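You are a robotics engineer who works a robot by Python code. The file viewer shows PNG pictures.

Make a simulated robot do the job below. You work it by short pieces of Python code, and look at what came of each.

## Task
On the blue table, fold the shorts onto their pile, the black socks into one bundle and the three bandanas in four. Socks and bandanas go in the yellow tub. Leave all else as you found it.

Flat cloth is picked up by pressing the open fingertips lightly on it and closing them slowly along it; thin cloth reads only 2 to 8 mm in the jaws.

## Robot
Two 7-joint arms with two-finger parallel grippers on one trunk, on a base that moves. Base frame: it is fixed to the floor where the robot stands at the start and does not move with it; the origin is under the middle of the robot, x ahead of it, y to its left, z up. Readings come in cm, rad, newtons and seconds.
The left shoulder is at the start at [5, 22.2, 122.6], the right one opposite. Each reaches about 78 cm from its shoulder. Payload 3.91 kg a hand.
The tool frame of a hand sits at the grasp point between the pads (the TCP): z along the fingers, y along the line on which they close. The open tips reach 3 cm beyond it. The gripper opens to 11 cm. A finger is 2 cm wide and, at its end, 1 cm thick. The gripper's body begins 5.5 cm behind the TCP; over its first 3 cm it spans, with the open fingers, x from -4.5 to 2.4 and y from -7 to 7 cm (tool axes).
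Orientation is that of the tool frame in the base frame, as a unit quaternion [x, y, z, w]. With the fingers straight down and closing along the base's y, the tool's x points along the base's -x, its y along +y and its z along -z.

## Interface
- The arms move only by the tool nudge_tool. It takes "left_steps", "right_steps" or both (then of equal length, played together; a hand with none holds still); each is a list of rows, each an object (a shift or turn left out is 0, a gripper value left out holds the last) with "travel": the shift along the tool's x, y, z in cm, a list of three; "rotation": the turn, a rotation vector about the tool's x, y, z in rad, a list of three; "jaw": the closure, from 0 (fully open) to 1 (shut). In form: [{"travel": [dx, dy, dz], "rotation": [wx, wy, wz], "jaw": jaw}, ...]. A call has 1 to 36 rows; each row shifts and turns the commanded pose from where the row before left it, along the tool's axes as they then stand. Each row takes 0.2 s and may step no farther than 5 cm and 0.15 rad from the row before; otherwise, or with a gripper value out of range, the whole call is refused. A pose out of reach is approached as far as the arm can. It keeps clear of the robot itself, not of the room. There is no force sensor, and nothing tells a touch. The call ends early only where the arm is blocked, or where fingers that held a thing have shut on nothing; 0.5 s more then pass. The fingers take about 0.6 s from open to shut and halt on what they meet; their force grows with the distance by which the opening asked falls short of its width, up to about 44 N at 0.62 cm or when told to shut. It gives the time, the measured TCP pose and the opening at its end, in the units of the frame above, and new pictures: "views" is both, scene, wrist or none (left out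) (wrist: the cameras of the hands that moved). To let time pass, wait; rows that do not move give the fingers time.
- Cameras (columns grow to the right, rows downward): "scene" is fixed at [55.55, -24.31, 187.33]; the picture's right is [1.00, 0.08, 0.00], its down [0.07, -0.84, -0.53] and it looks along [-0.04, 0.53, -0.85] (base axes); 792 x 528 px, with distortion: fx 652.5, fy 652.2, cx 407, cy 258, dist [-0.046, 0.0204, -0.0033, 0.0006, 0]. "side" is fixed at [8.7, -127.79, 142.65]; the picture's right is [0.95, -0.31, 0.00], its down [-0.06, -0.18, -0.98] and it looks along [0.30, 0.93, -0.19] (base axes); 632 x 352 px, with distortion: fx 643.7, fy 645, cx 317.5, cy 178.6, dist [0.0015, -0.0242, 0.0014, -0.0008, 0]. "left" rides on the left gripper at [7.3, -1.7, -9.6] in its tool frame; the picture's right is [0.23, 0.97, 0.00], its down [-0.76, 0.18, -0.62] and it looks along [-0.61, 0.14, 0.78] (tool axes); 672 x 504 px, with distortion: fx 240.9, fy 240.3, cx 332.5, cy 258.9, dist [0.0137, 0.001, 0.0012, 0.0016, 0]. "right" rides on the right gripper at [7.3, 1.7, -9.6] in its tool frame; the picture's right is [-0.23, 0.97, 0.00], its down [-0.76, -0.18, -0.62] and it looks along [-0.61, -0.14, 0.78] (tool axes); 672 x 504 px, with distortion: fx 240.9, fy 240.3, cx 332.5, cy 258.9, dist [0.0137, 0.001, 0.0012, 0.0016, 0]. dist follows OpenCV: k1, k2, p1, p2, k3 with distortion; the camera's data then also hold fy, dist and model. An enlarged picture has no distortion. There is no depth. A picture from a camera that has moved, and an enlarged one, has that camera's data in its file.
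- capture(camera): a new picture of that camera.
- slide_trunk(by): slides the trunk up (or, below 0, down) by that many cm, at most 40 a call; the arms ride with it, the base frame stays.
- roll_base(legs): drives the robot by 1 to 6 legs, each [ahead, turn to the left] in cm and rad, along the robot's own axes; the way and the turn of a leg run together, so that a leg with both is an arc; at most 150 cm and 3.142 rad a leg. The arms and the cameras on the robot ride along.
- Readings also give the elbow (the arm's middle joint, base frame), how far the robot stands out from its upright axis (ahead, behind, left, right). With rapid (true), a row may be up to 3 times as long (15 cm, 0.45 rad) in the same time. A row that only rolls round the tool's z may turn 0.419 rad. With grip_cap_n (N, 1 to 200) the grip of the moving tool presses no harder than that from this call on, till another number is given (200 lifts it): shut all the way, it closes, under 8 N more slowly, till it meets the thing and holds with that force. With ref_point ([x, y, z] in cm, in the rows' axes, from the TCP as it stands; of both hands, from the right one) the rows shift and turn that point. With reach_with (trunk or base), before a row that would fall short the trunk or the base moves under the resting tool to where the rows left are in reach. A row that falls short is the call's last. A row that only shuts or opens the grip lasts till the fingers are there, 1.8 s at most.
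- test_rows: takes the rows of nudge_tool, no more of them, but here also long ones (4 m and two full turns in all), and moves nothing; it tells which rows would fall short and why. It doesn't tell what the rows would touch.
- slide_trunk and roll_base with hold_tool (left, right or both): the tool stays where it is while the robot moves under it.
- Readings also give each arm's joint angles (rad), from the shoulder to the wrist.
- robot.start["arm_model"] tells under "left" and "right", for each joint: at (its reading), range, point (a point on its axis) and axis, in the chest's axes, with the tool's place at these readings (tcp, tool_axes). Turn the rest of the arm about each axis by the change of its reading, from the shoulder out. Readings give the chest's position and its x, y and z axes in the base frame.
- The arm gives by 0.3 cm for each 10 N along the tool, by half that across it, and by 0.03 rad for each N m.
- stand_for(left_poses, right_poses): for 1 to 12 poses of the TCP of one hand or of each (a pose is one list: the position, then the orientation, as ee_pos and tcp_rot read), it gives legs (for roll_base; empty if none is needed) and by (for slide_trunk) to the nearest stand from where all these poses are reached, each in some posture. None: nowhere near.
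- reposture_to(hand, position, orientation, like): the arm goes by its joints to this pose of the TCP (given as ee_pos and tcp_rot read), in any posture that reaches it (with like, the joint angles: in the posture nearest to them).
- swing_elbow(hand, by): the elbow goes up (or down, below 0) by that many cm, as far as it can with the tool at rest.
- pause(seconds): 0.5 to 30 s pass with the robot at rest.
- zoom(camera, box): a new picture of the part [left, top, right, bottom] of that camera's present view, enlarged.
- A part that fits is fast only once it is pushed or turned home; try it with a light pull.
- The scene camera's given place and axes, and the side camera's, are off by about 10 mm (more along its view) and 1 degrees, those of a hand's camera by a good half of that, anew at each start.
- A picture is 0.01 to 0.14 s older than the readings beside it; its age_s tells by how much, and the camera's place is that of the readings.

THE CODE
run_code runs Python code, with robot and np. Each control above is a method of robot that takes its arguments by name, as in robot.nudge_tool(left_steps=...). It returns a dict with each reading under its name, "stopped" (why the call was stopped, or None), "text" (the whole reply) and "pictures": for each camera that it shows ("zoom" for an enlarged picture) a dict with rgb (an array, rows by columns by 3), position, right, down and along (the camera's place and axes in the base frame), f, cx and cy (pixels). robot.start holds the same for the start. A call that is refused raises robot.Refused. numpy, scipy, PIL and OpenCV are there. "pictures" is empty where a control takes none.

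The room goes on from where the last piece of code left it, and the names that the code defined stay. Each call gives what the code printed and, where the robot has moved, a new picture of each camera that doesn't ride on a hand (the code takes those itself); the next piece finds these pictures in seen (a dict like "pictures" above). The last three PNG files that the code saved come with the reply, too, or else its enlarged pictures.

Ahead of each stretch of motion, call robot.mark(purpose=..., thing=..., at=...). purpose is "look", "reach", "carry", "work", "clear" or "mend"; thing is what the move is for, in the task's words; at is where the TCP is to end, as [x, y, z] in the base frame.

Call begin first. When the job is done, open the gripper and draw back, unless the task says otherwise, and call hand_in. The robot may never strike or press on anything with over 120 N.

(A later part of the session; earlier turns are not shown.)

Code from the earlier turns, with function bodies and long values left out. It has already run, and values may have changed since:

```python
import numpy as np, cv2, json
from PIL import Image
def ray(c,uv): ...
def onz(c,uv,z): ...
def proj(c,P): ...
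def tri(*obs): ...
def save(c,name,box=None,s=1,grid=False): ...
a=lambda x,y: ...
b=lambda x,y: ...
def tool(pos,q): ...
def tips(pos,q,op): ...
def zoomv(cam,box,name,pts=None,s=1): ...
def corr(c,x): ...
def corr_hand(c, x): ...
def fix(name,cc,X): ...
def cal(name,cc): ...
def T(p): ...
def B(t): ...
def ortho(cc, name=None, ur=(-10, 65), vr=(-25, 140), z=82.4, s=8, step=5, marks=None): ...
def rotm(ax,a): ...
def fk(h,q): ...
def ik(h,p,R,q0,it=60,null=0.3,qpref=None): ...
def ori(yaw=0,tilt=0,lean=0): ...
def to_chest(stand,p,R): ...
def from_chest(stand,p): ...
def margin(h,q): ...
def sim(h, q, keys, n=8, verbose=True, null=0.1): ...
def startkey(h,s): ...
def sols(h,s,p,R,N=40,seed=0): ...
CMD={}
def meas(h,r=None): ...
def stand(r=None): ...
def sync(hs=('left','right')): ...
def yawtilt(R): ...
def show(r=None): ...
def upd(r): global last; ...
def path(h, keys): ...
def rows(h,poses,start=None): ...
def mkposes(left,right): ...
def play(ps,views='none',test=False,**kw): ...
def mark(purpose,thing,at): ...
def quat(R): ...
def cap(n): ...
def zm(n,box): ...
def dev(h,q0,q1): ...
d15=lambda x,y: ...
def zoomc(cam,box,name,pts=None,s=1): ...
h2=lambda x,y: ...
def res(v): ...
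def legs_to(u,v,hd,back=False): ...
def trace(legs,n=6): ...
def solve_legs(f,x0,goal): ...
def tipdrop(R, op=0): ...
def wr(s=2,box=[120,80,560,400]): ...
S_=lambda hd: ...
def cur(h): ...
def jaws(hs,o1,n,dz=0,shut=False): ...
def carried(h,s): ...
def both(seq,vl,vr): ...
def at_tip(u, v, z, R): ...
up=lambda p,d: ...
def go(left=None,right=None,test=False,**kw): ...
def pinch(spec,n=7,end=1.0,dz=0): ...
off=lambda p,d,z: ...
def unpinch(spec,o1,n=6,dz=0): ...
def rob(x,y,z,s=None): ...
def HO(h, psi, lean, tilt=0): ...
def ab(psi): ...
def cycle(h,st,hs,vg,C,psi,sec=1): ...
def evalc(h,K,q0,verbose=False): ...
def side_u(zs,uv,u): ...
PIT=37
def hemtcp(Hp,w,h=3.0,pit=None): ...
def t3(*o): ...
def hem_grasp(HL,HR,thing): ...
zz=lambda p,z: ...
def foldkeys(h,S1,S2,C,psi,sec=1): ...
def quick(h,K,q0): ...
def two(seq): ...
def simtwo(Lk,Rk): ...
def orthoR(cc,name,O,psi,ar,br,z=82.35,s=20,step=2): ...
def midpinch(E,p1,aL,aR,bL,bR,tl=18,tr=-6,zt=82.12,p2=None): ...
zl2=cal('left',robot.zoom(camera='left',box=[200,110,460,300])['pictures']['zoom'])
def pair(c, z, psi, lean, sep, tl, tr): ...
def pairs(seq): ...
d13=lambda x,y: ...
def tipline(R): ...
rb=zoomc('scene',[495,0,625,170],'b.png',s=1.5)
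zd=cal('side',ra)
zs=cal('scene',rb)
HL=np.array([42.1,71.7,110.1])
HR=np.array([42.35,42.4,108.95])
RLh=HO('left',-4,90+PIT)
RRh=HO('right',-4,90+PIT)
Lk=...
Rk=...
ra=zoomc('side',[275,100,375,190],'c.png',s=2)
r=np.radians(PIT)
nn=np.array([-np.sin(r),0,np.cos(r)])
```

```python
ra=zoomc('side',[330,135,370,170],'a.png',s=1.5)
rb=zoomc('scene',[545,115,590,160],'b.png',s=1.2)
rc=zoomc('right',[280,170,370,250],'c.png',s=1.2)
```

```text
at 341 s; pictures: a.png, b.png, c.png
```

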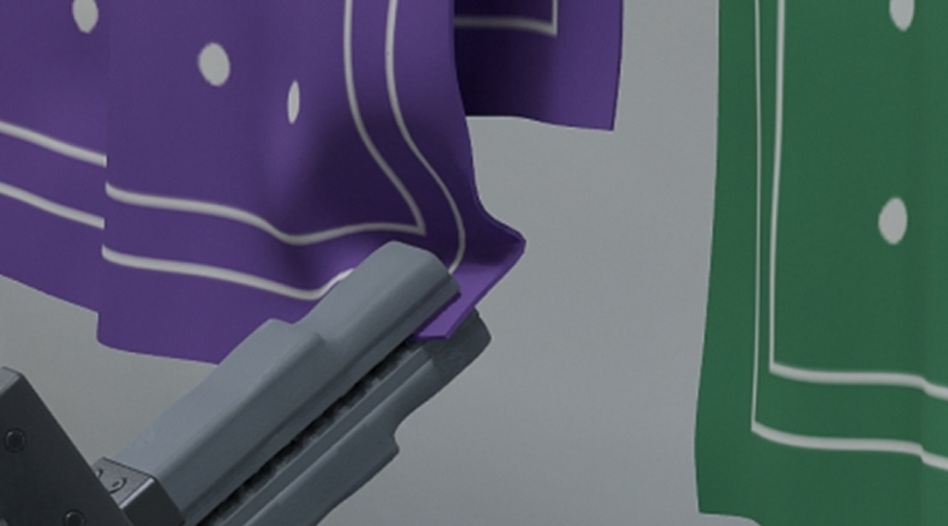

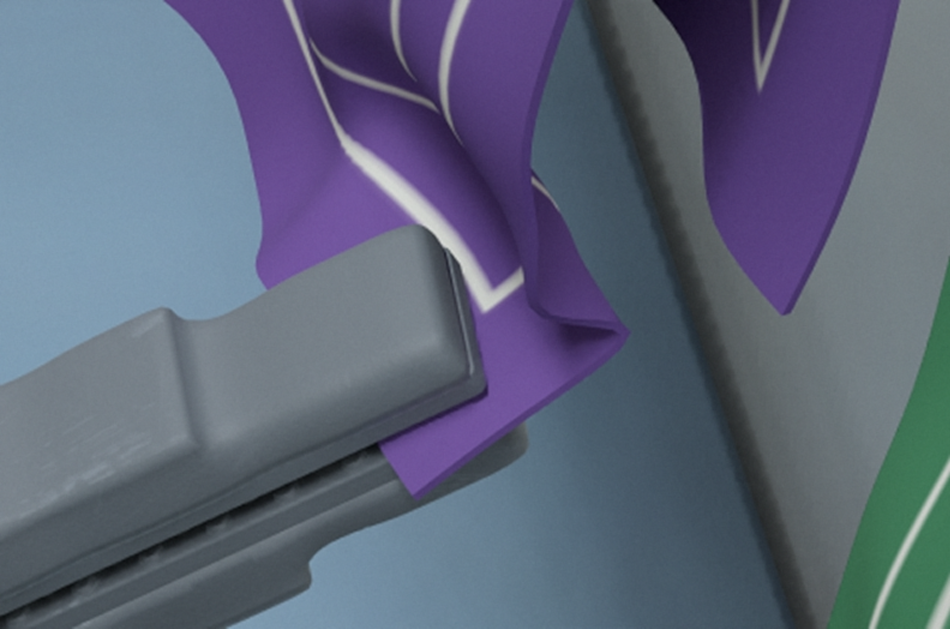

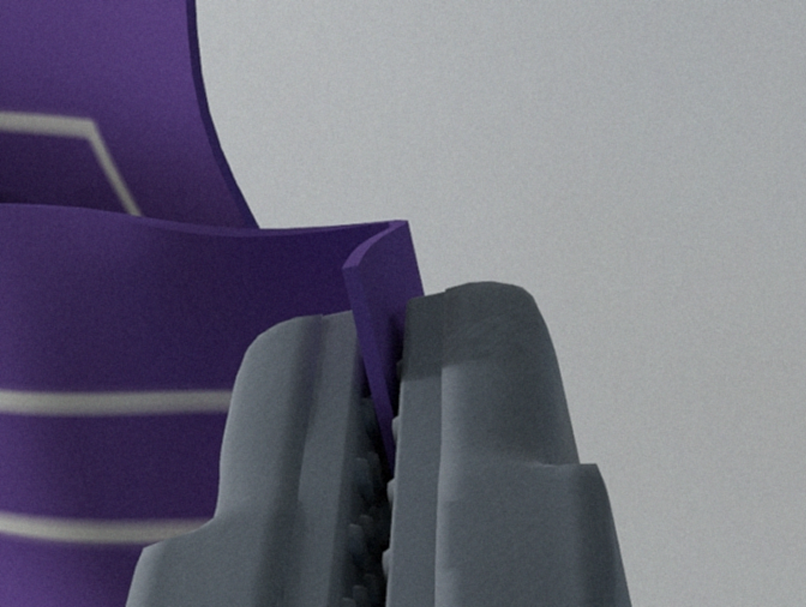

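```python
psi=-22;a_,b_=ab(psi);C=np.array([29.5,68.5,0.]);F=C-8.7*a_
Lk,Rk=two([(1.4,(33,57.4),112,-2,90,30.2,0),(1.8,(21.5,58.5),111.5,-5,44,30.7,0),(1.3,(18.5,65),119,-14,40,30.8,0),(1.4,F-5.5*a_,119.2,psi,40,30.9,0)])
simtwo(Lk,Rk)
mark('carry','purple bandana',Rk[-1][1])
go(Lk,Rk);show()
ra=zoomc('side',[170,80,330,260],'a.png',s=1.6)
rb=zoomc('scene',[340,20,500,200],'b.png',s=1.2)
c=cap('left'); d=cap('right')
Image.fromarray(np.hstack([c['rgb'],d['rgb']])).save('c.png')
```

```text
l [ 33.5  72.5 112. ] q [ 1.33  0.   -1.46  1.59 -0.27 -1.8  -0.11] err 0.00 marg 0.21 elb [ 20. 101. 109.] wr [ 15.  73. 112.] ext 43.8
l [ 22.8  73.8 111.5] q [ 1.65 -0.01 -1.34  1.74  0.91 -1.99  0.13] err 3.09 marg 0.02 elb [ 21. 101. 119.] wr [ 10.  75. 125.] ext 40.8
l [ 22.2  79.9 119. ] q [ 1.9   0.25 -1.28  1.9   1.28 -1.88  0.  ] err 0.00 marg 0.03 elb [ 21. 109. 126.] wr [ 10.  83. 134.] ext 37.4
l [ 22.1  88.1 119.2] q [ 1.97  0.6  -1.29  2.16  1.43 -1.72 -0.15] err 0.00 marg 0.15 elb [ 19. 119. 127.] wr [ 11.  93. 134.] ext 31.1
r [ 32.5  42.3 112. ] q [ 1.62  1.23 -1.77  1.72 -0.52 -0.3   0.54] err 0.00 marg 0.79 elb [-15.  38. 116.] wr [ 13.  43. 112.] ext 41.2
r [ 20.2  43.2 111.5] q [ 2.57  1.34 -2.38  1.95  1.51 -0.94 -1.14] err 0.00 marg 0.02 elb [-21.  39. 122.] wr [  7.  44. 125.] ext 36.3
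r [ 14.8  50.1 119. ] q [ 2.54  1.3  -1.99  2.14  1.56 -1.4  -0.77] err 0.00 marg 0.24 elb [-21.  39. 124.] wr [  3.  53. 134.] ext 31.7
r [ 10.5  59.5 119.2] q [ 2.5   1.11 -1.77  2.38  1.63 -1.58 -0.22] err 0.00 marg 0.14 elb [-17.  41. 128.] wr [ -1.  64. 134.] ext 25.6
left at [ 22.19  88.08 119.27] ytl [-112.    0.   40.] open 0.19 d [ 0.07 -0.07  0.07] q [ 2.    0.59 -1.33  2.15  1.44 -1.69 -0.14] elb [ 19. 120. 128.]
right at [ 10.51  59.53 119.19] ytl [ 68.  -0. -40.] open 0.19 d [-0.03  0.04 -0.01] q [ 2.59  1.11 -1.87  2.38  1.64 -1.54 -0.24] elb [-18.  41. 129.]
stand [-18.   90.7 -15.2 116.3] t 347.1 out [43.0, 29.0, 44.0, 54.0]
at 348 s; pictures: scene, side, a.png, b.png, c.png
```

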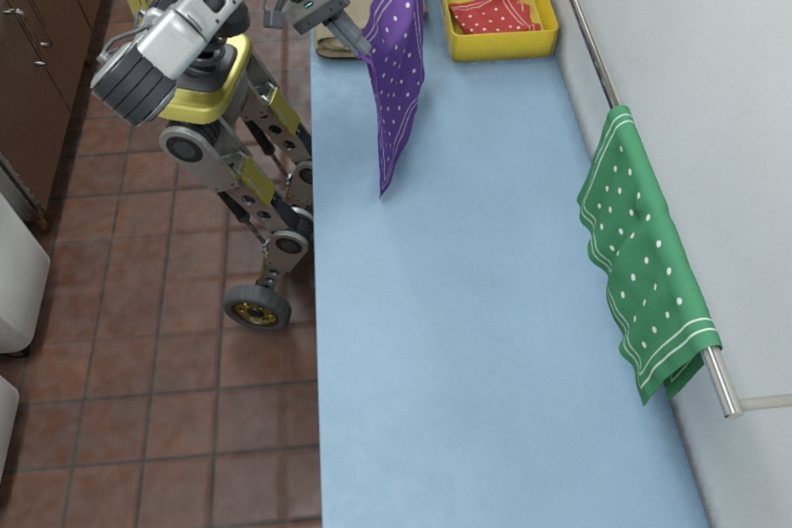

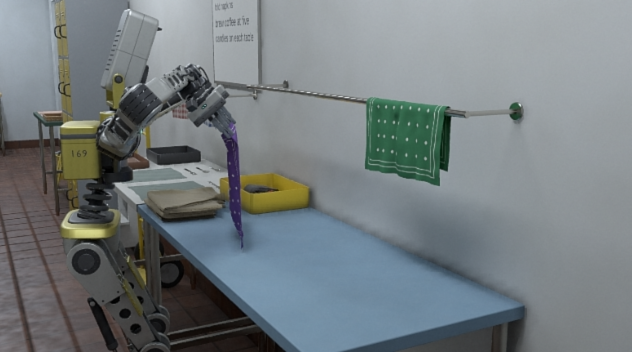

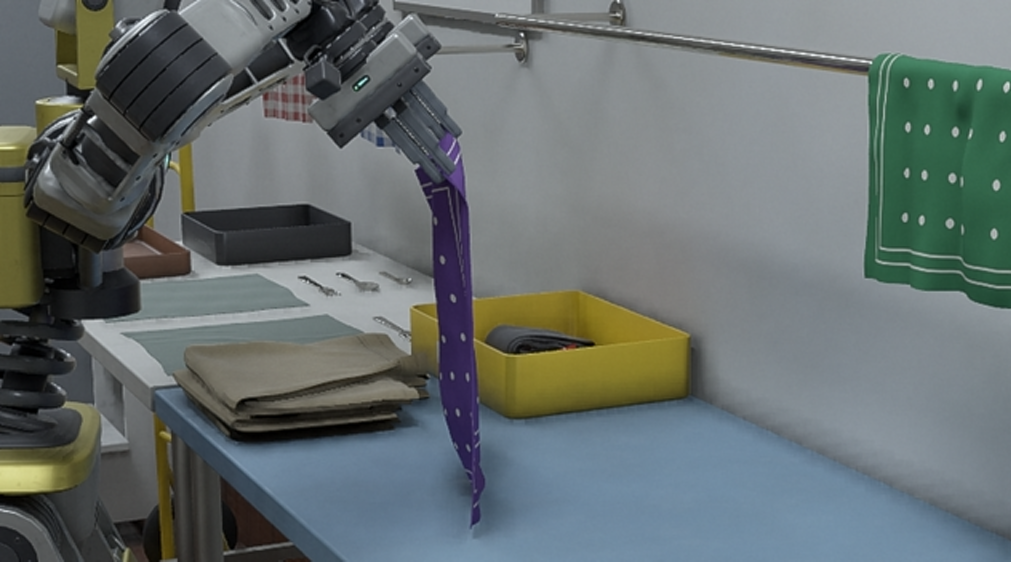

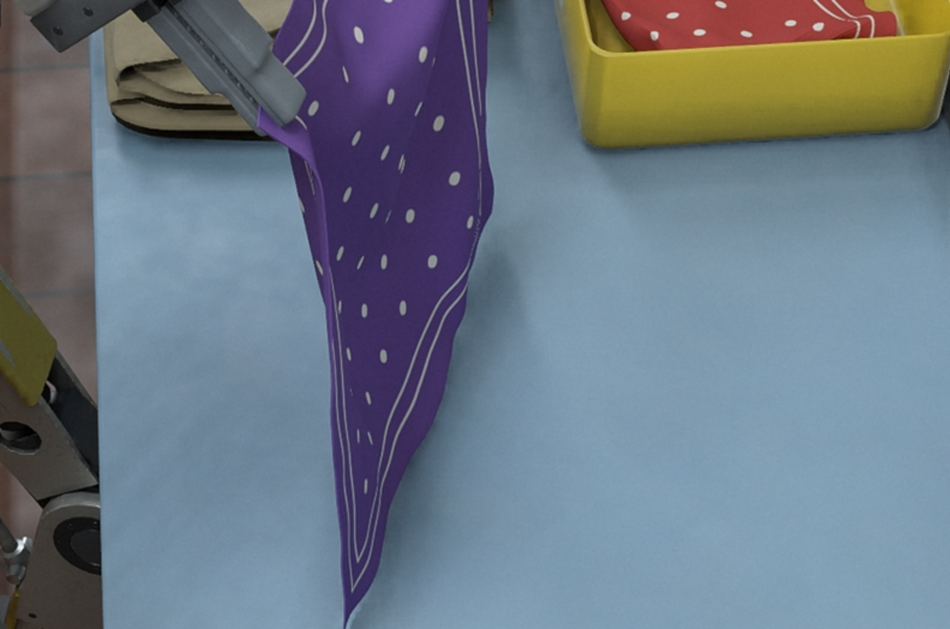

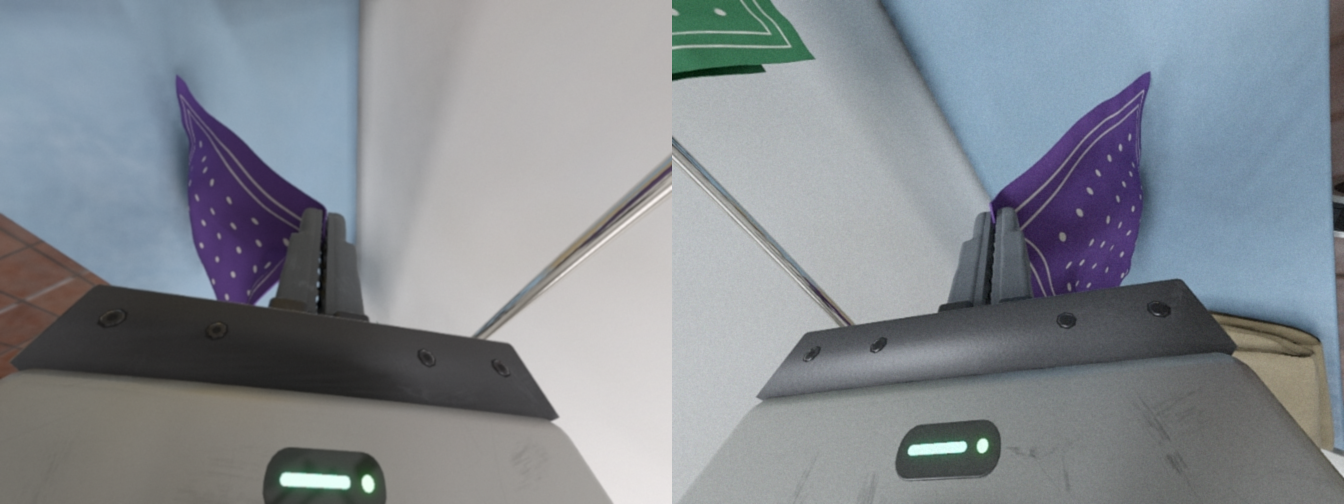

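```python
Lk,Rk=two([(1.2,F+1.5*a_,116.5,psi,40,30.9,0),(0.9,F+8*a_,112.2,psi,40,30.9,0),(1.6,F+17.5*a_,99,psi,40,30.9,0)])
mark('work','purple bandana',Rk[-1][1])
go(Lk,Rk);show()
zs=cal('scene',robot.zoom(camera='scene',box=[360,50,560,240])['pictures']['zoom'])
_=orthoR(zs,'a.png',F,psi,(-6,22),(-23,23),s=24,z=82.25)
rb=zoomc('side',[215,185,335,270],'b.png',s=2)
cl=cap('left');cr=cap('right')
Image.fromarray(np.hstack([orthoR(cl,None,F,psi,(-6,22),(-2,23),s=24,z=82.25),orthoR(cr,None,F,psi,(-6,22),(-23,23),s=24,z=82.25)])).save('c.png')
```

```text
left at [43.44 79.56 99.05] ytl [-112.    0.   40.] open 0.19 d [-0.01  0.03  0.05] q [ 1.56  0.33 -1.65  1.36  0.97 -1.1  -0.48] elb [ 22. 111. 116.]
right at [31.78 50.89 99.06] ytl [ 68.  -0. -40.] open 0.19 d [-0.09  0.01  0.06] q [ 1.92  0.8  -2.14  1.7   1.06 -0.9  -0.29] elb [ -4.  43. 123.]
stand [-18.   90.7 -15.2 116.3] t 352.1 out [65.0, 29.0, 36.0, 50.0]
at 352 s; pictures: scene, side, a.png, b.png, c.png
```

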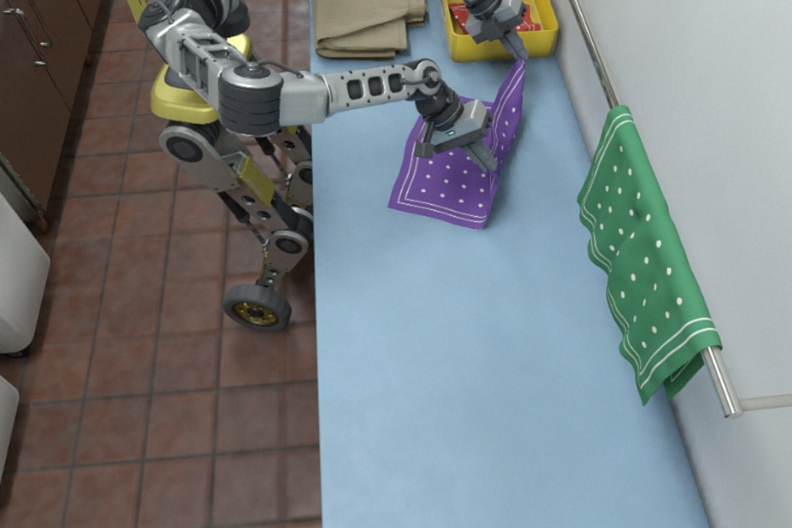

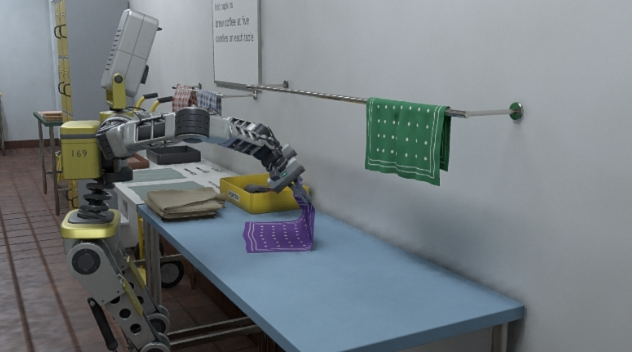

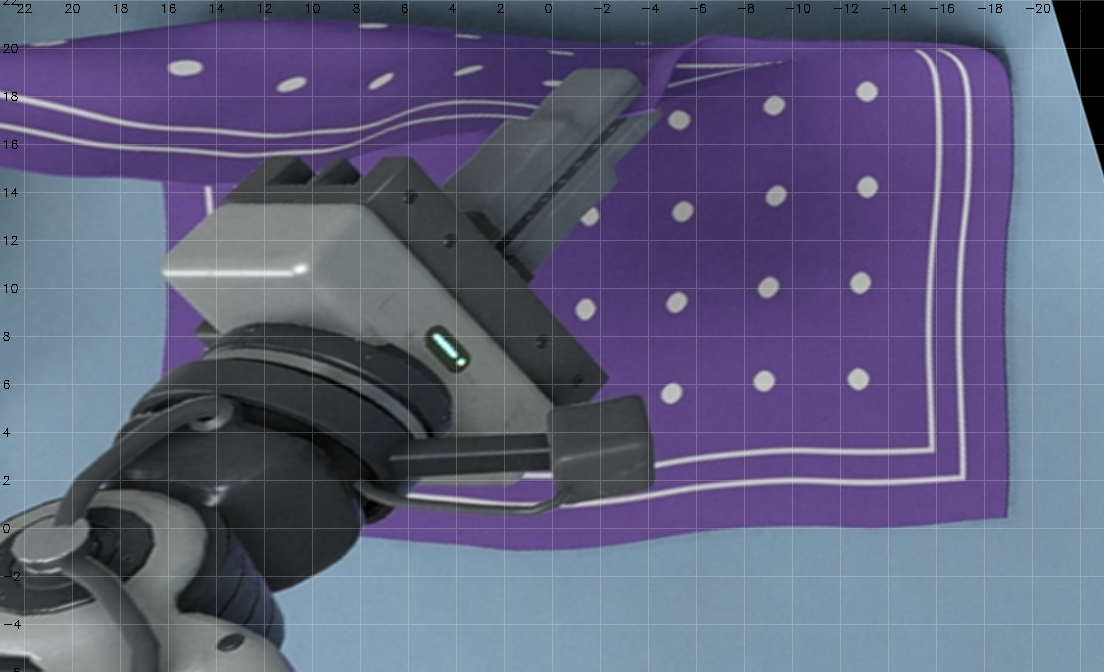

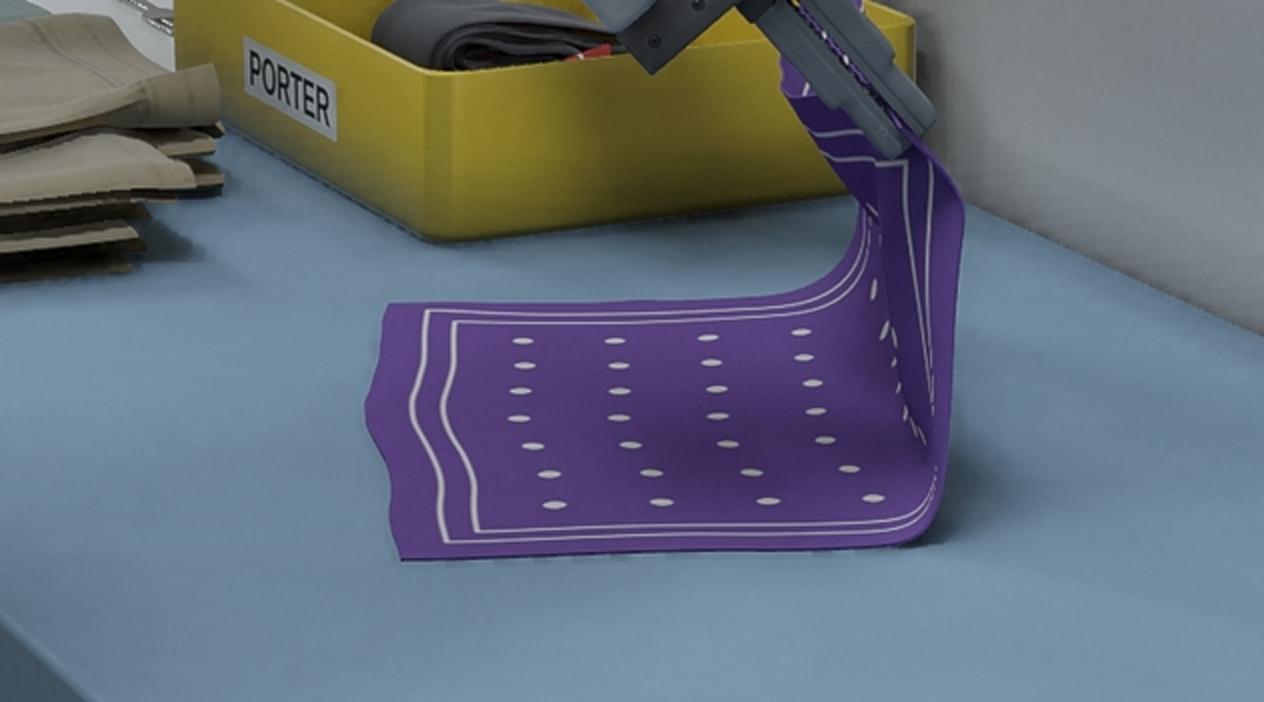

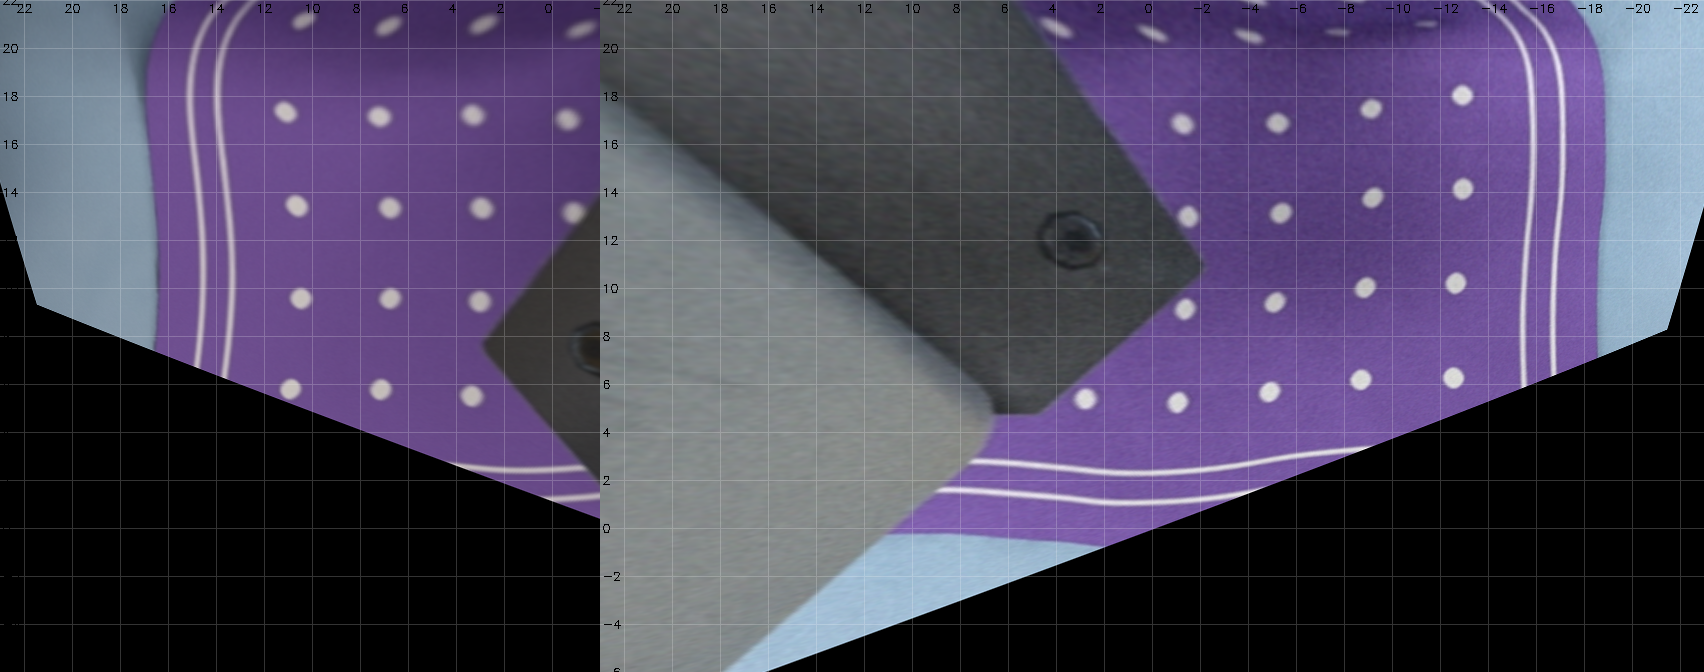

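```python
E=F+0.2*a_-1.1*b_;p1=-21.1;a1,b1=ab(p1)
Lk,Rk=two([(0.8,E+12.4*a1+.8*b1,98.3,p1-.5,42,31.1,0),(0.8,E+6.6*a1+.4*b1,93.6,p1,44,31.3,0),(0.8,E+2.2*a1+.2*b1,88.8,p1,45,31.3,0)])
mark('work','purple bandana',E+.6*a1-15.45*b1+[0,0,86.2])
go(Lk,Rk);show()
zs=cal('scene',robot.zoom(camera='scene',box=[360,50,560,240])['pictures']['zoom'])
_=orthoR(zs,'a.png',E,p1,(-6,22),(-23,23),s=24,z=82.4)
rb=zoomc('side',[225,195,325,265],'b.png',s=2)
A=robot.zoom(camera='left',box=[160,60,520,330])['pictures']['zoom']['rgb'];A2=robot.zoom(camera='right',box=[160,60,520,330])['pictures']['zoom']['rgb']
Image.fromarray(np.hstack([A,A2])).save('c.png')
```

```text
left at [28.95 84.67 88.85] ytl [-111.   -0.   45.] open 0.19 d [-0.02  0.01  0.05] q [ 1.35  0.51 -1.83  1.99  0.43 -1.31  0.08] elb [ 21. 117. 110.]
right at [17.61 55.46 88.82] ytl [ 69.   0. -45.] open 0.19 d [-0.09 -0.    0.02] q [ 1.57  1.07 -2.15  2.24  0.31 -1.12  0.19] elb [-11.  40. 115.]
stand [-18.   90.7 -15.2 116.4] t 355.2 out [50.0, 29.0, 41.0, 54.0]
at 355 s; pictures: scene, side, a.png, b.png, c.png
```

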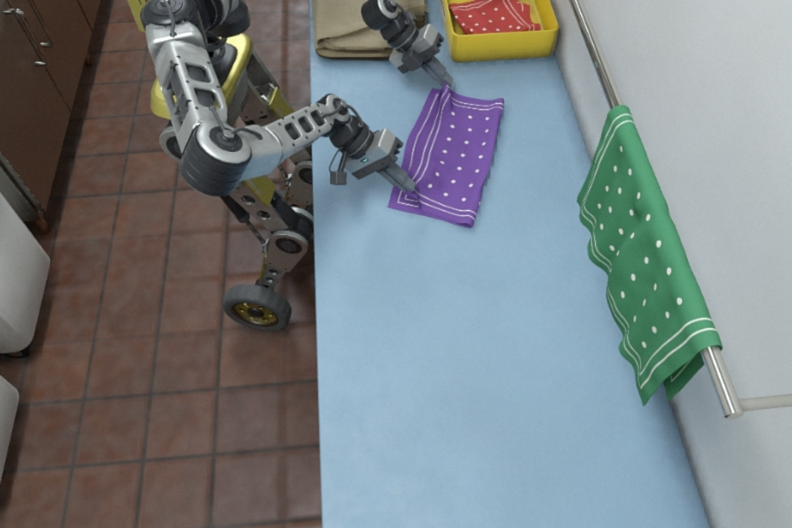

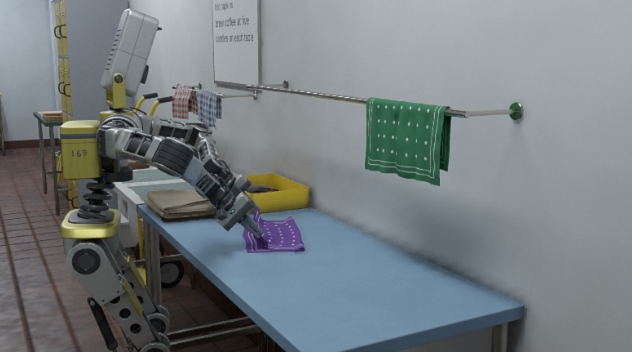

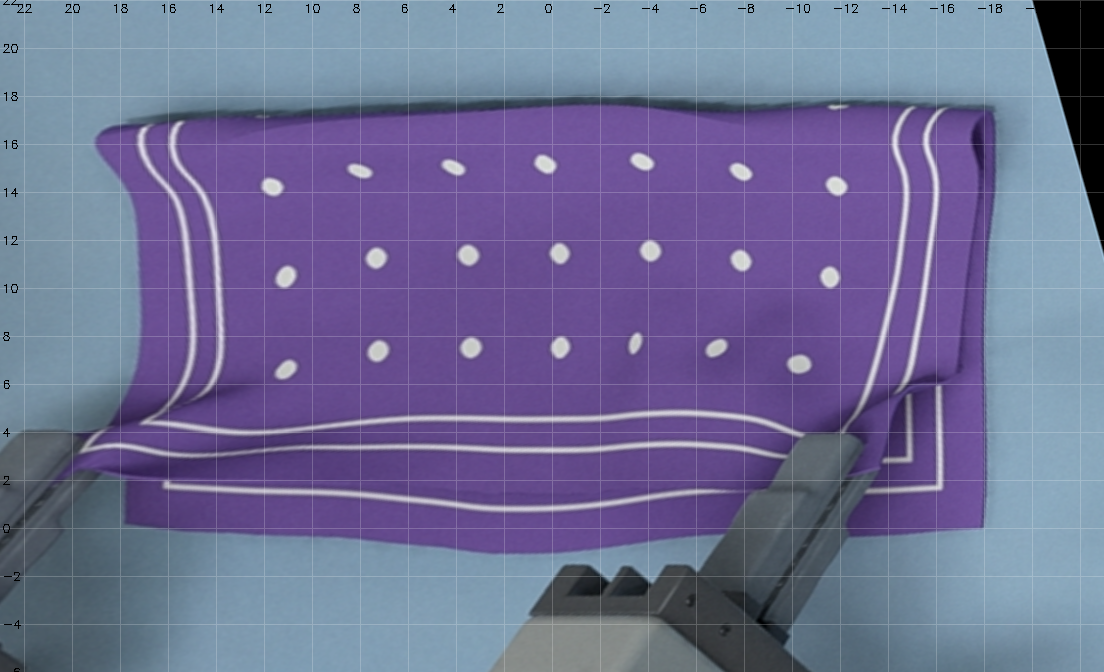

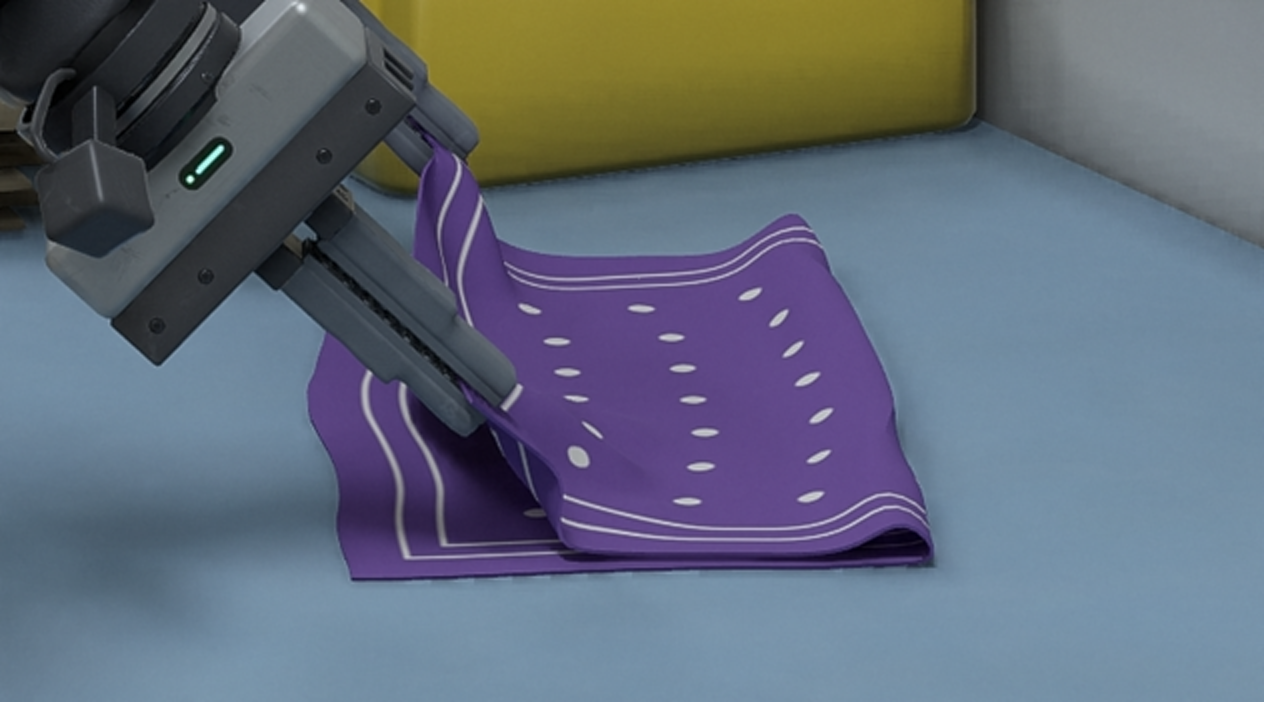

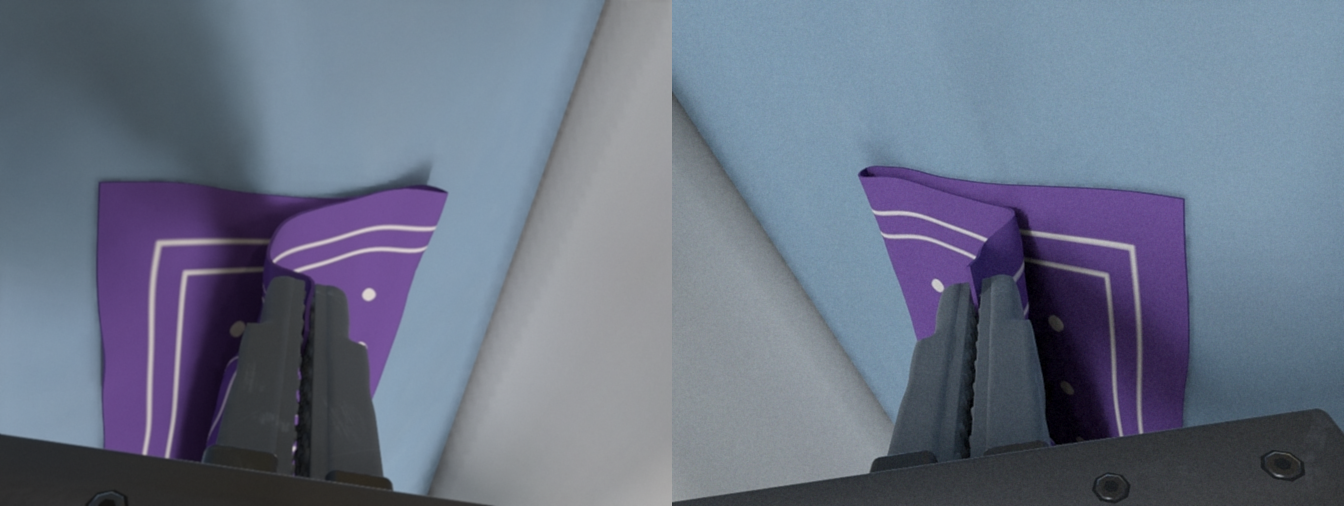

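```python
Lk,Rk=two([(0.8,E+0.0*a1+.05*b1,86.1,p1,46,31.5,0)])
go(Lk,Rk)
A=robot.zoom(camera='left',box=[160,60,520,330])['pictures']['zoom']['rgb'];A2=robot.zoom(camera='right',box=[160,60,520,330])['pictures']['zoom']['rgb']
Image.fromarray(np.hstack([A,A2])).save('c.png')
nn=np.cos(np.radians(46))*a1+[0,0,np.sin(np.radians(46))]
pl=CMD['left'][0].copy();pr=CMD['right'][0].copy()
mark('clear','purple bandana',pr-3*a1+[0,0,5])
unpinch({'left':(-nn,1),'right':(-nn,1)},2.6,n=3)
pl=CMD['left'][0].copy();pr=CMD['right'][0].copy()
go([(0.7,pl-3.2*a1+[0,0,0.7],None,2.8),(0.6,pl-2.5*a1+[0,0,5],HO('left',p1,38),2.8)],
   [(0.7,pr-3.2*a1+[0,0,0.7],None,2.8),(0.6,pr-2.5*a1+[0,0,5],HO('right',p1,38),2.8)])
show()
zs=cal('scene',robot.zoom(camera='scene',box=[360,50,560,240])['pictures']['zoom'])
_=orthoR(zs,'a.png',E,p1,(-6,22),(-23,23),s=24,z=82.4)
rb=zoomc('side',[225,195,325,265],'b.png',s=2)
```

```text
left at [25.14 86.   91.91] ytl [-111.   -0.   38.] open 2.62 d [-0.07 -0.05  0.09] q [ 1.41  0.55 -1.75  2.14  0.64 -1.43  0.05] elb [ 21. 118. 112.]
right at [13.75 56.73 91.96] ytl [ 69.  -0. -38.] open 2.89 d [-0.12  0.07  0.14] q [ 1.61  1.19 -2.04  2.4   0.56 -1.21  0.02] elb [-14.  39. 116.]
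stand [-18.   90.7 -15.2 116.3] t 359.4 out [47.0, 29.0, 42.0, 56.0]
at 359 s; pictures: scene, side, c.png, a.png, b.png
```

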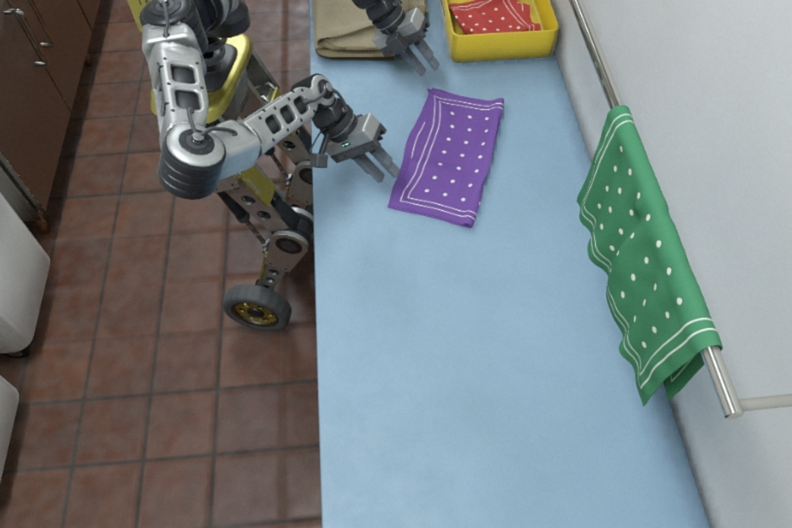

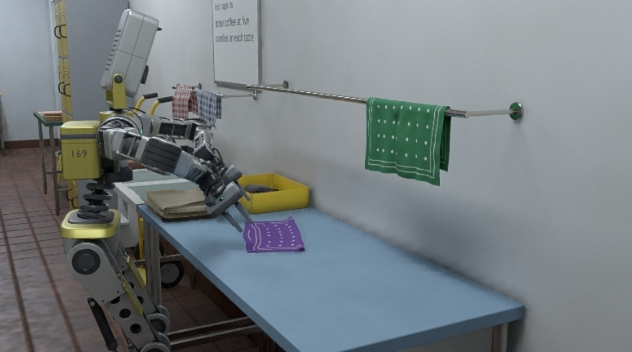

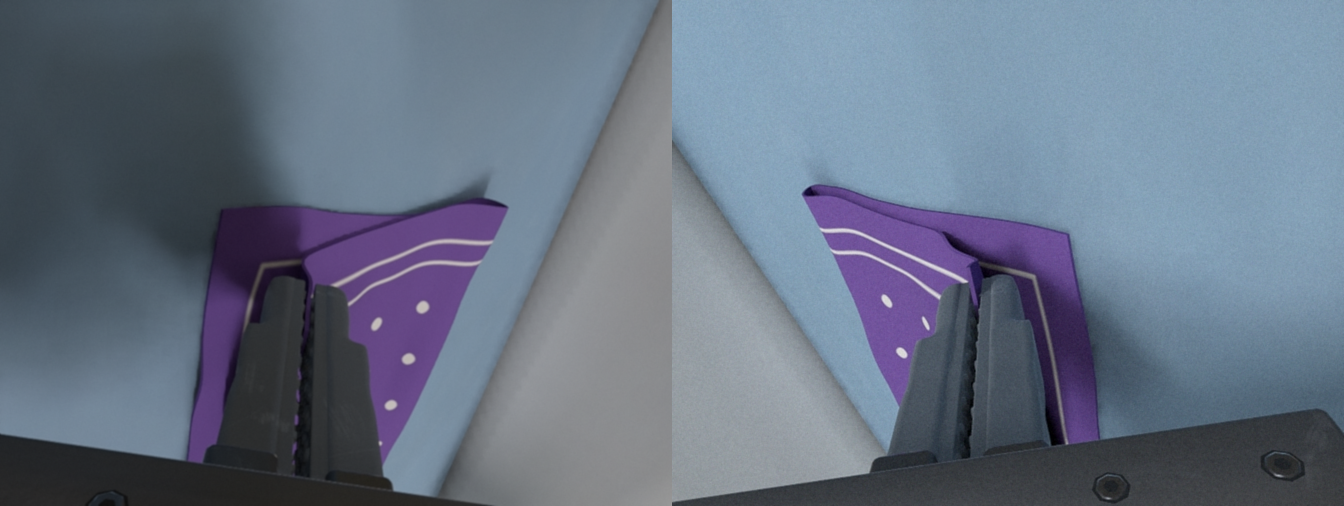

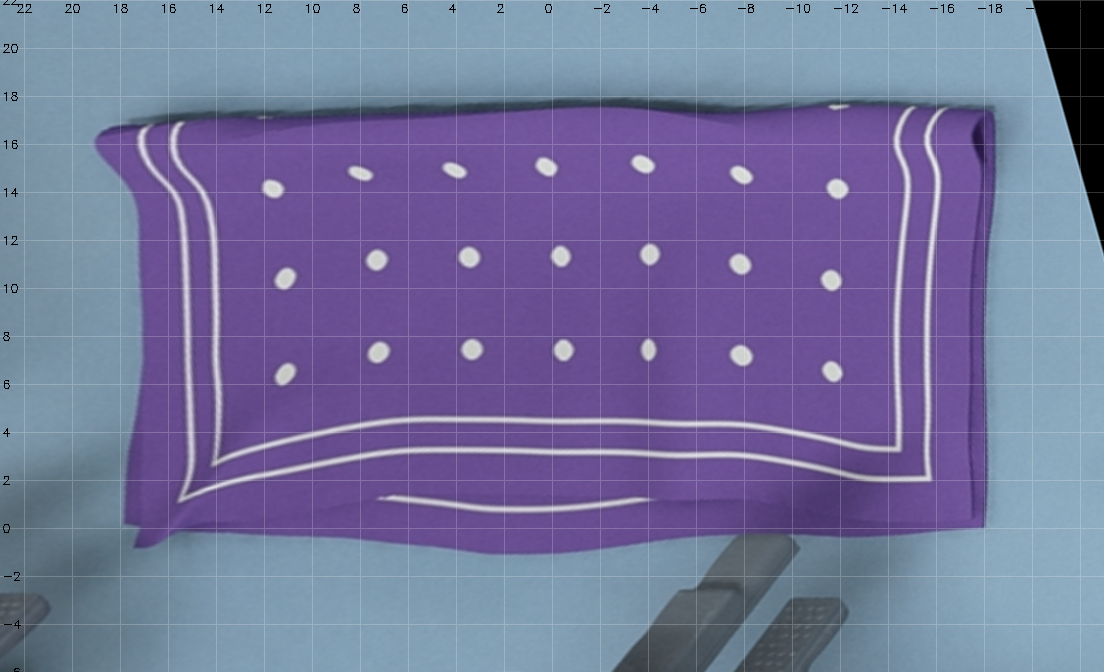

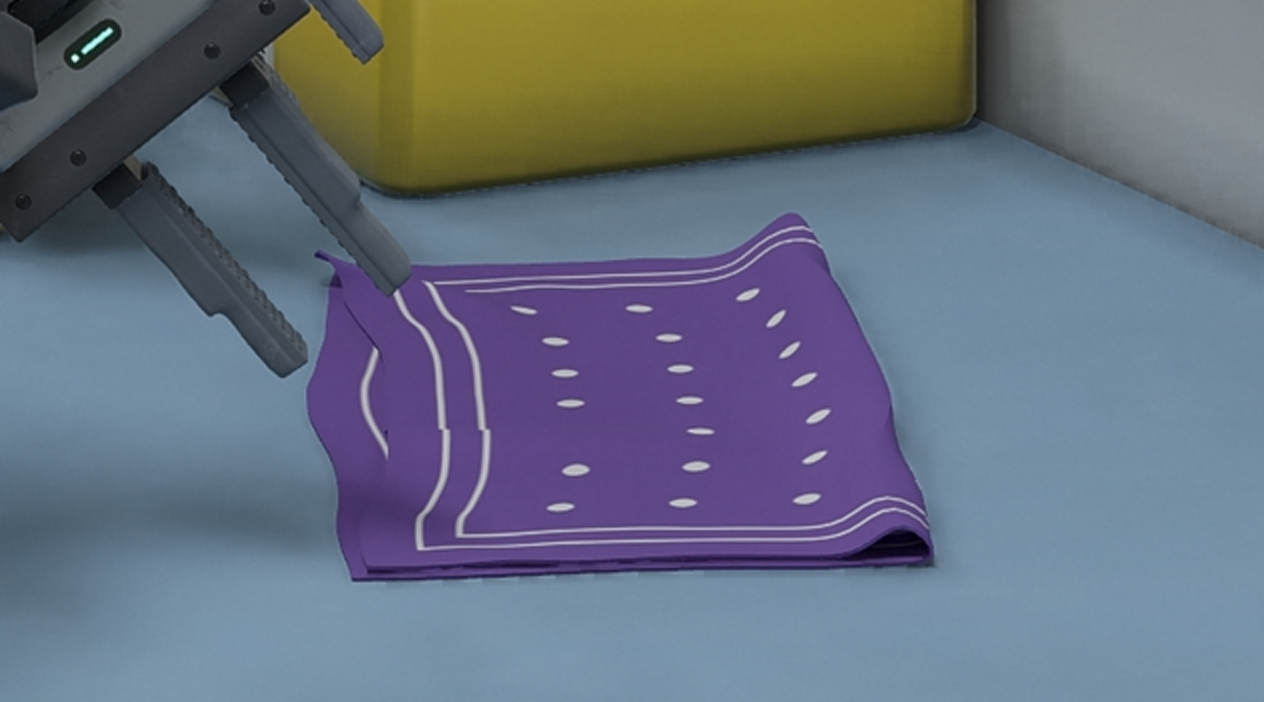

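```python
RL=HO('left',p1,30);RR=HO('right',p1,30)
QL=E+16.4*a1+15.5*b1+[0,0,82.2]-tipline(RL);QR=E+16.5*a1-16.1*b1+[0,0,82.2]-tipline(RR)
mark('work','purple bandana',QR)
go([(1.3,QL+[0,0,4]-.8*a1,RL,0),(0.8,QL,RL,0)],[(1.3,QR+[0,0,4]-.5*a1,RR,0),(0.8,QR,RR,0)]);show()
A=robot.zoom(camera='left',box=[220,110,460,290])['pictures']['zoom']['rgb'];A2=robot.zoom(camera='right',box=[220,110,460,290])['pictures']['zoom']['rgb']
Image.fromarray(np.hstack([A,A2])).save('c.png')
```

```text
left at [41.41 79.47 85.39] ytl [-111.    0.   30.] open 0.0 d [ 0.02 -0.02  0.2 ] q [ 1.34  0.23 -1.7   1.16  0.97 -1.01 -0.52] elb [ 21. 108. 109.]
right at [30.   50.01 85.32] ytl [ 69.  -0. -30.] open 0.0 d [-0.11  0.04  0.13] q [ 1.52  0.79 -1.99  1.52  1.02 -0.83 -0.41] elb [ -3.  43. 114.]
stand [-18.   90.7 -15.2 116.3] t 362.2 out [63.0, 29.0, 34.0, 49.0]
at 362 s; pictures: scene, side, c.png
```

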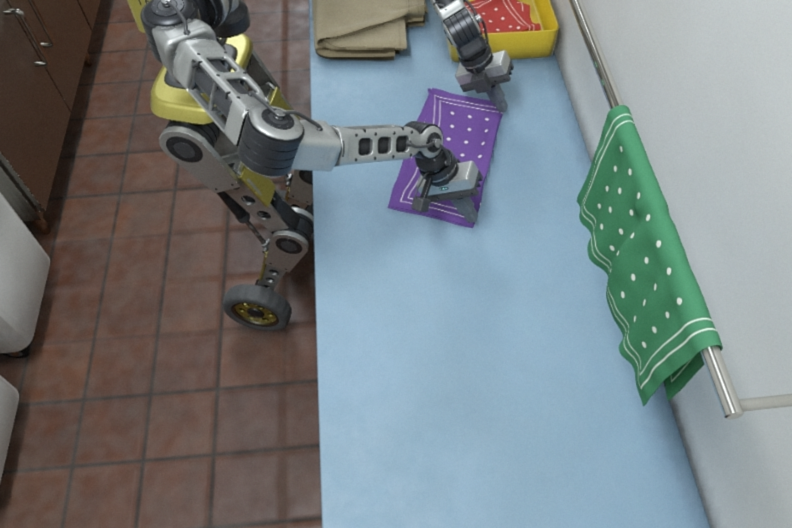

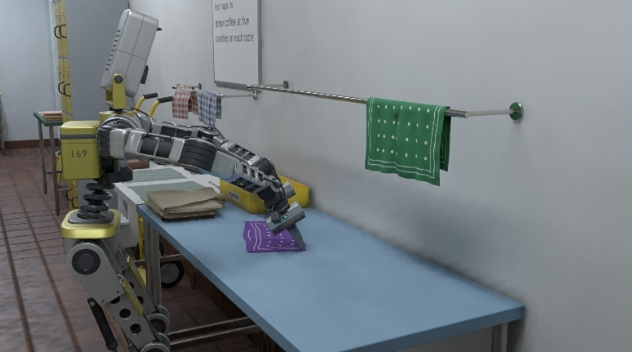

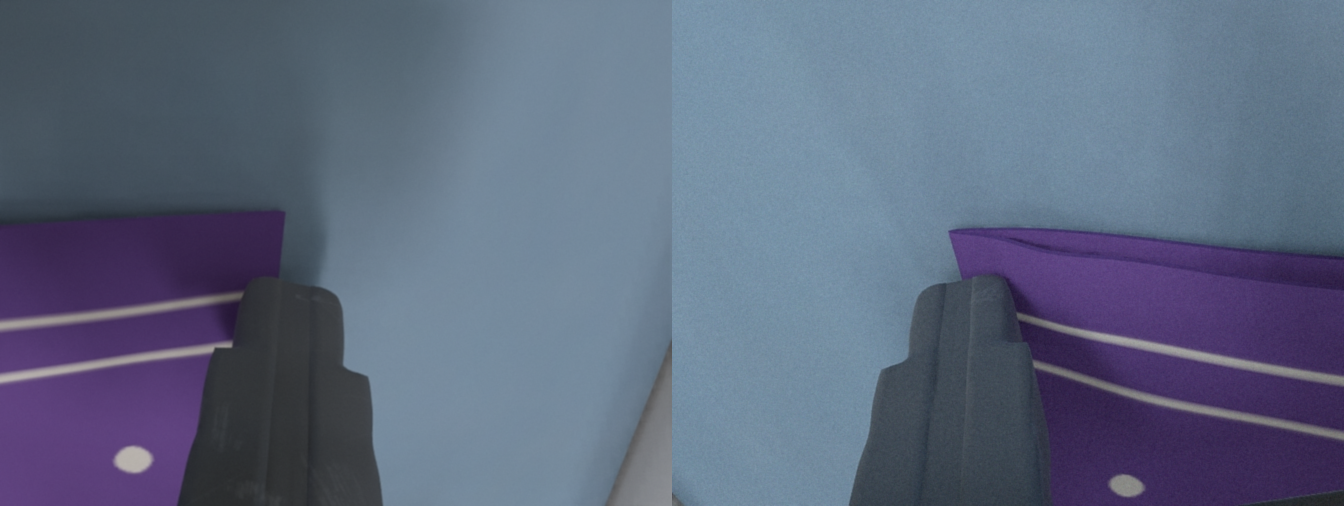

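```python
RL=HO('left',p1+92,0,17);q=E+0.4*a1-0.1*b1;PL=at_tip(q[0],q[1],82.0,RL)
RR=HO('right',p1+90,0,-8);q=E+14.9*a1-0.1*b1;PR=at_tip(q[0],q[1],82.03,RR)
pl=CMD['left'][0].copy();pr=CMD['right'][0].copy()
Lk=[(0.5,pl+[0,0,3.2]-.8*a1-.5*b1,None,0),(2.2,PL+[0,0,3.2],RL,4.4),(0.8,PL,RL,4.4)]
Rk=[(0.5,pr+[0,0,3.2]+.8*b1,None,0),(2.2,PR+[0,0,3.2],RR,4.4),(0.8,PR,RR,4.4)]
simtwo(Lk,Rk)
mark('reach','purple bandana',PR)
go(Lk,Rk);show()
zl2=cal('left',robot.zoom(camera='left',box=[200,110,460,300])['pictures']['zoom'])
zr2=cal('right',robot.zoom(camera='right',box=[200,110,460,300])['pictures']['zoom'])
Image.fromarray(np.vstack([orthoR(zr2,None,E,p1,(11,20),(-8,8),s=50,step=1,z=82.4),orthoR(zl2,None,E,p1,(-3,6),(-8,8),s=50,step=1,z=82.25)])).save('a.png')
rb=zoomc('side',[225,195,325,265],'b.png',s=1.6)
```

```text
Traceback (most recent call last):
  File "code128", line 7, in <module>
    simtwo(Lk,Rk)
    ~~~~~~^^^^^^^
  File "code81", line 10, in simtwo
    for h,K in(('left',Lk),('right',Rk)): sim(h,last[h+'_joint angles'],[cur(h)]+[(stand(),k[1],k[2]) for k in K],null=.03)
                                          ~~~^^^^^^^^^^^^^^^^^^^^^^^^^^^^^^^^^^^^^^^^^^^^^^^^^^^^^^^^^^^^^^^^^^^^^^^^^^^^^^
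  File "code10", line 7, in sim
    sl=Slerp([0,1],Rot.from_matrix([R0_,R1_]));worst=0;mm=9
                   ~~~~~~~~~~~~~~~^^^^^^^^^^^
ValueError: setting an array element with a sequence. The requested array has an inhomogeneous shape after 1 dimensions. The detected shape was (2,) + inhomogeneous part.
at 362 s; pictures: none, as the robot has not moved
```

```python
Lk[0]=(0.5,Lk[0][1],CMD['left'][1],0);Rk[0]=(0.5,Rk[0][1],CMD['right'][1],0)
simtwo(Lk,Rk)
mark('reach','purple bandana',PR)
go(Lk,Rk);show()
zl2=cal('left',robot.zoom(camera='left',box=[200,110,460,300])['pictures']['zoom'])
zr2=cal('right',robot.zoom(camera='right',box=[200,110,460,300])['pictures']['zoom'])
Image.fromarray(np.vstack([orthoR(zr2,None,E,p1,(11,20),(-8,8),s=50,step=1,z=82.4),orthoR(zl2,None,E,p1,(-3,6),(-8,8),s=50,step=1,z=82.25)])).save('a.png')
rb=zoomc('side',[225,195,325,265],'b.png',s=1.6)
```

```text
l [40.5 79.3 88.4] q [ 1.37  0.28 -1.65  1.28  0.96 -1.1  -0.5 ] err 0.00 marg 0.65 elb [ 22. 109. 110.] wr [ 32.  83. 105.] ext 49.4
l [21.4 70.5 88.3] q [ 1.13 -0.03 -1.41  1.46  0.82 -1.62  1.34] err 0.00 marg 0.37 elb [ 18. 101. 104.] wr [ 16.  72. 106.] ext 46.3
l [21.4 70.5 85.1] q [ 1.12 -0.03 -1.49  1.42  0.82 -1.53  1.36] err 0.00 marg 0.37 elb [ 18. 101. 104.] wr [ 16.  72. 103.] ext 47.1
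r [30.4 50.7 88.4] q [ 1.53  0.8  -1.89  1.56  1.04 -0.93 -0.46] err 0.00 marg 0.59 elb [ -3.  43. 115.] wr [ 22.  54. 105.] ext 44.4
r [35.4 65.1 88.3] q [ 1.53  0.27 -1.85  1.04  1.57 -1.22 -2.24] err 0.00 marg 0.67 elb [  8.  55. 115.] wr [ 33.  66. 107.] ext 52.8
r [35.4 65.1 85.1] q [ 1.45  0.25 -1.81  0.99  1.5  -1.19 -2.26] err 0.00 marg 0.65 elb [  8.  55. 112.] wr [ 33.  66. 104.] ext 53.4
left at [21.47 70.37 85.4 ] ytl [-19.  17.  -0.] open 4.29 d [ 0.02 -0.09  0.31] q [ 1.1  -0.05 -1.45  1.4   0.8  -1.54  1.33] elb [ 17. 101. 103.]
right at [35.36 65.05 85.31] ytl [159.  -8.  -0.] open 4.48 d [-0.04 -0.03  0.21] q [ 1.5   0.25 -1.93  0.99  1.61 -1.13 -2.27] elb [  8.  56. 114.]
stand [-18.   90.7 -15.2 116.3] t 368.5 out [67.0, 29.0, 29.0, 35.0]
at 369 s; pictures: scene, side, a.png, b.png
```

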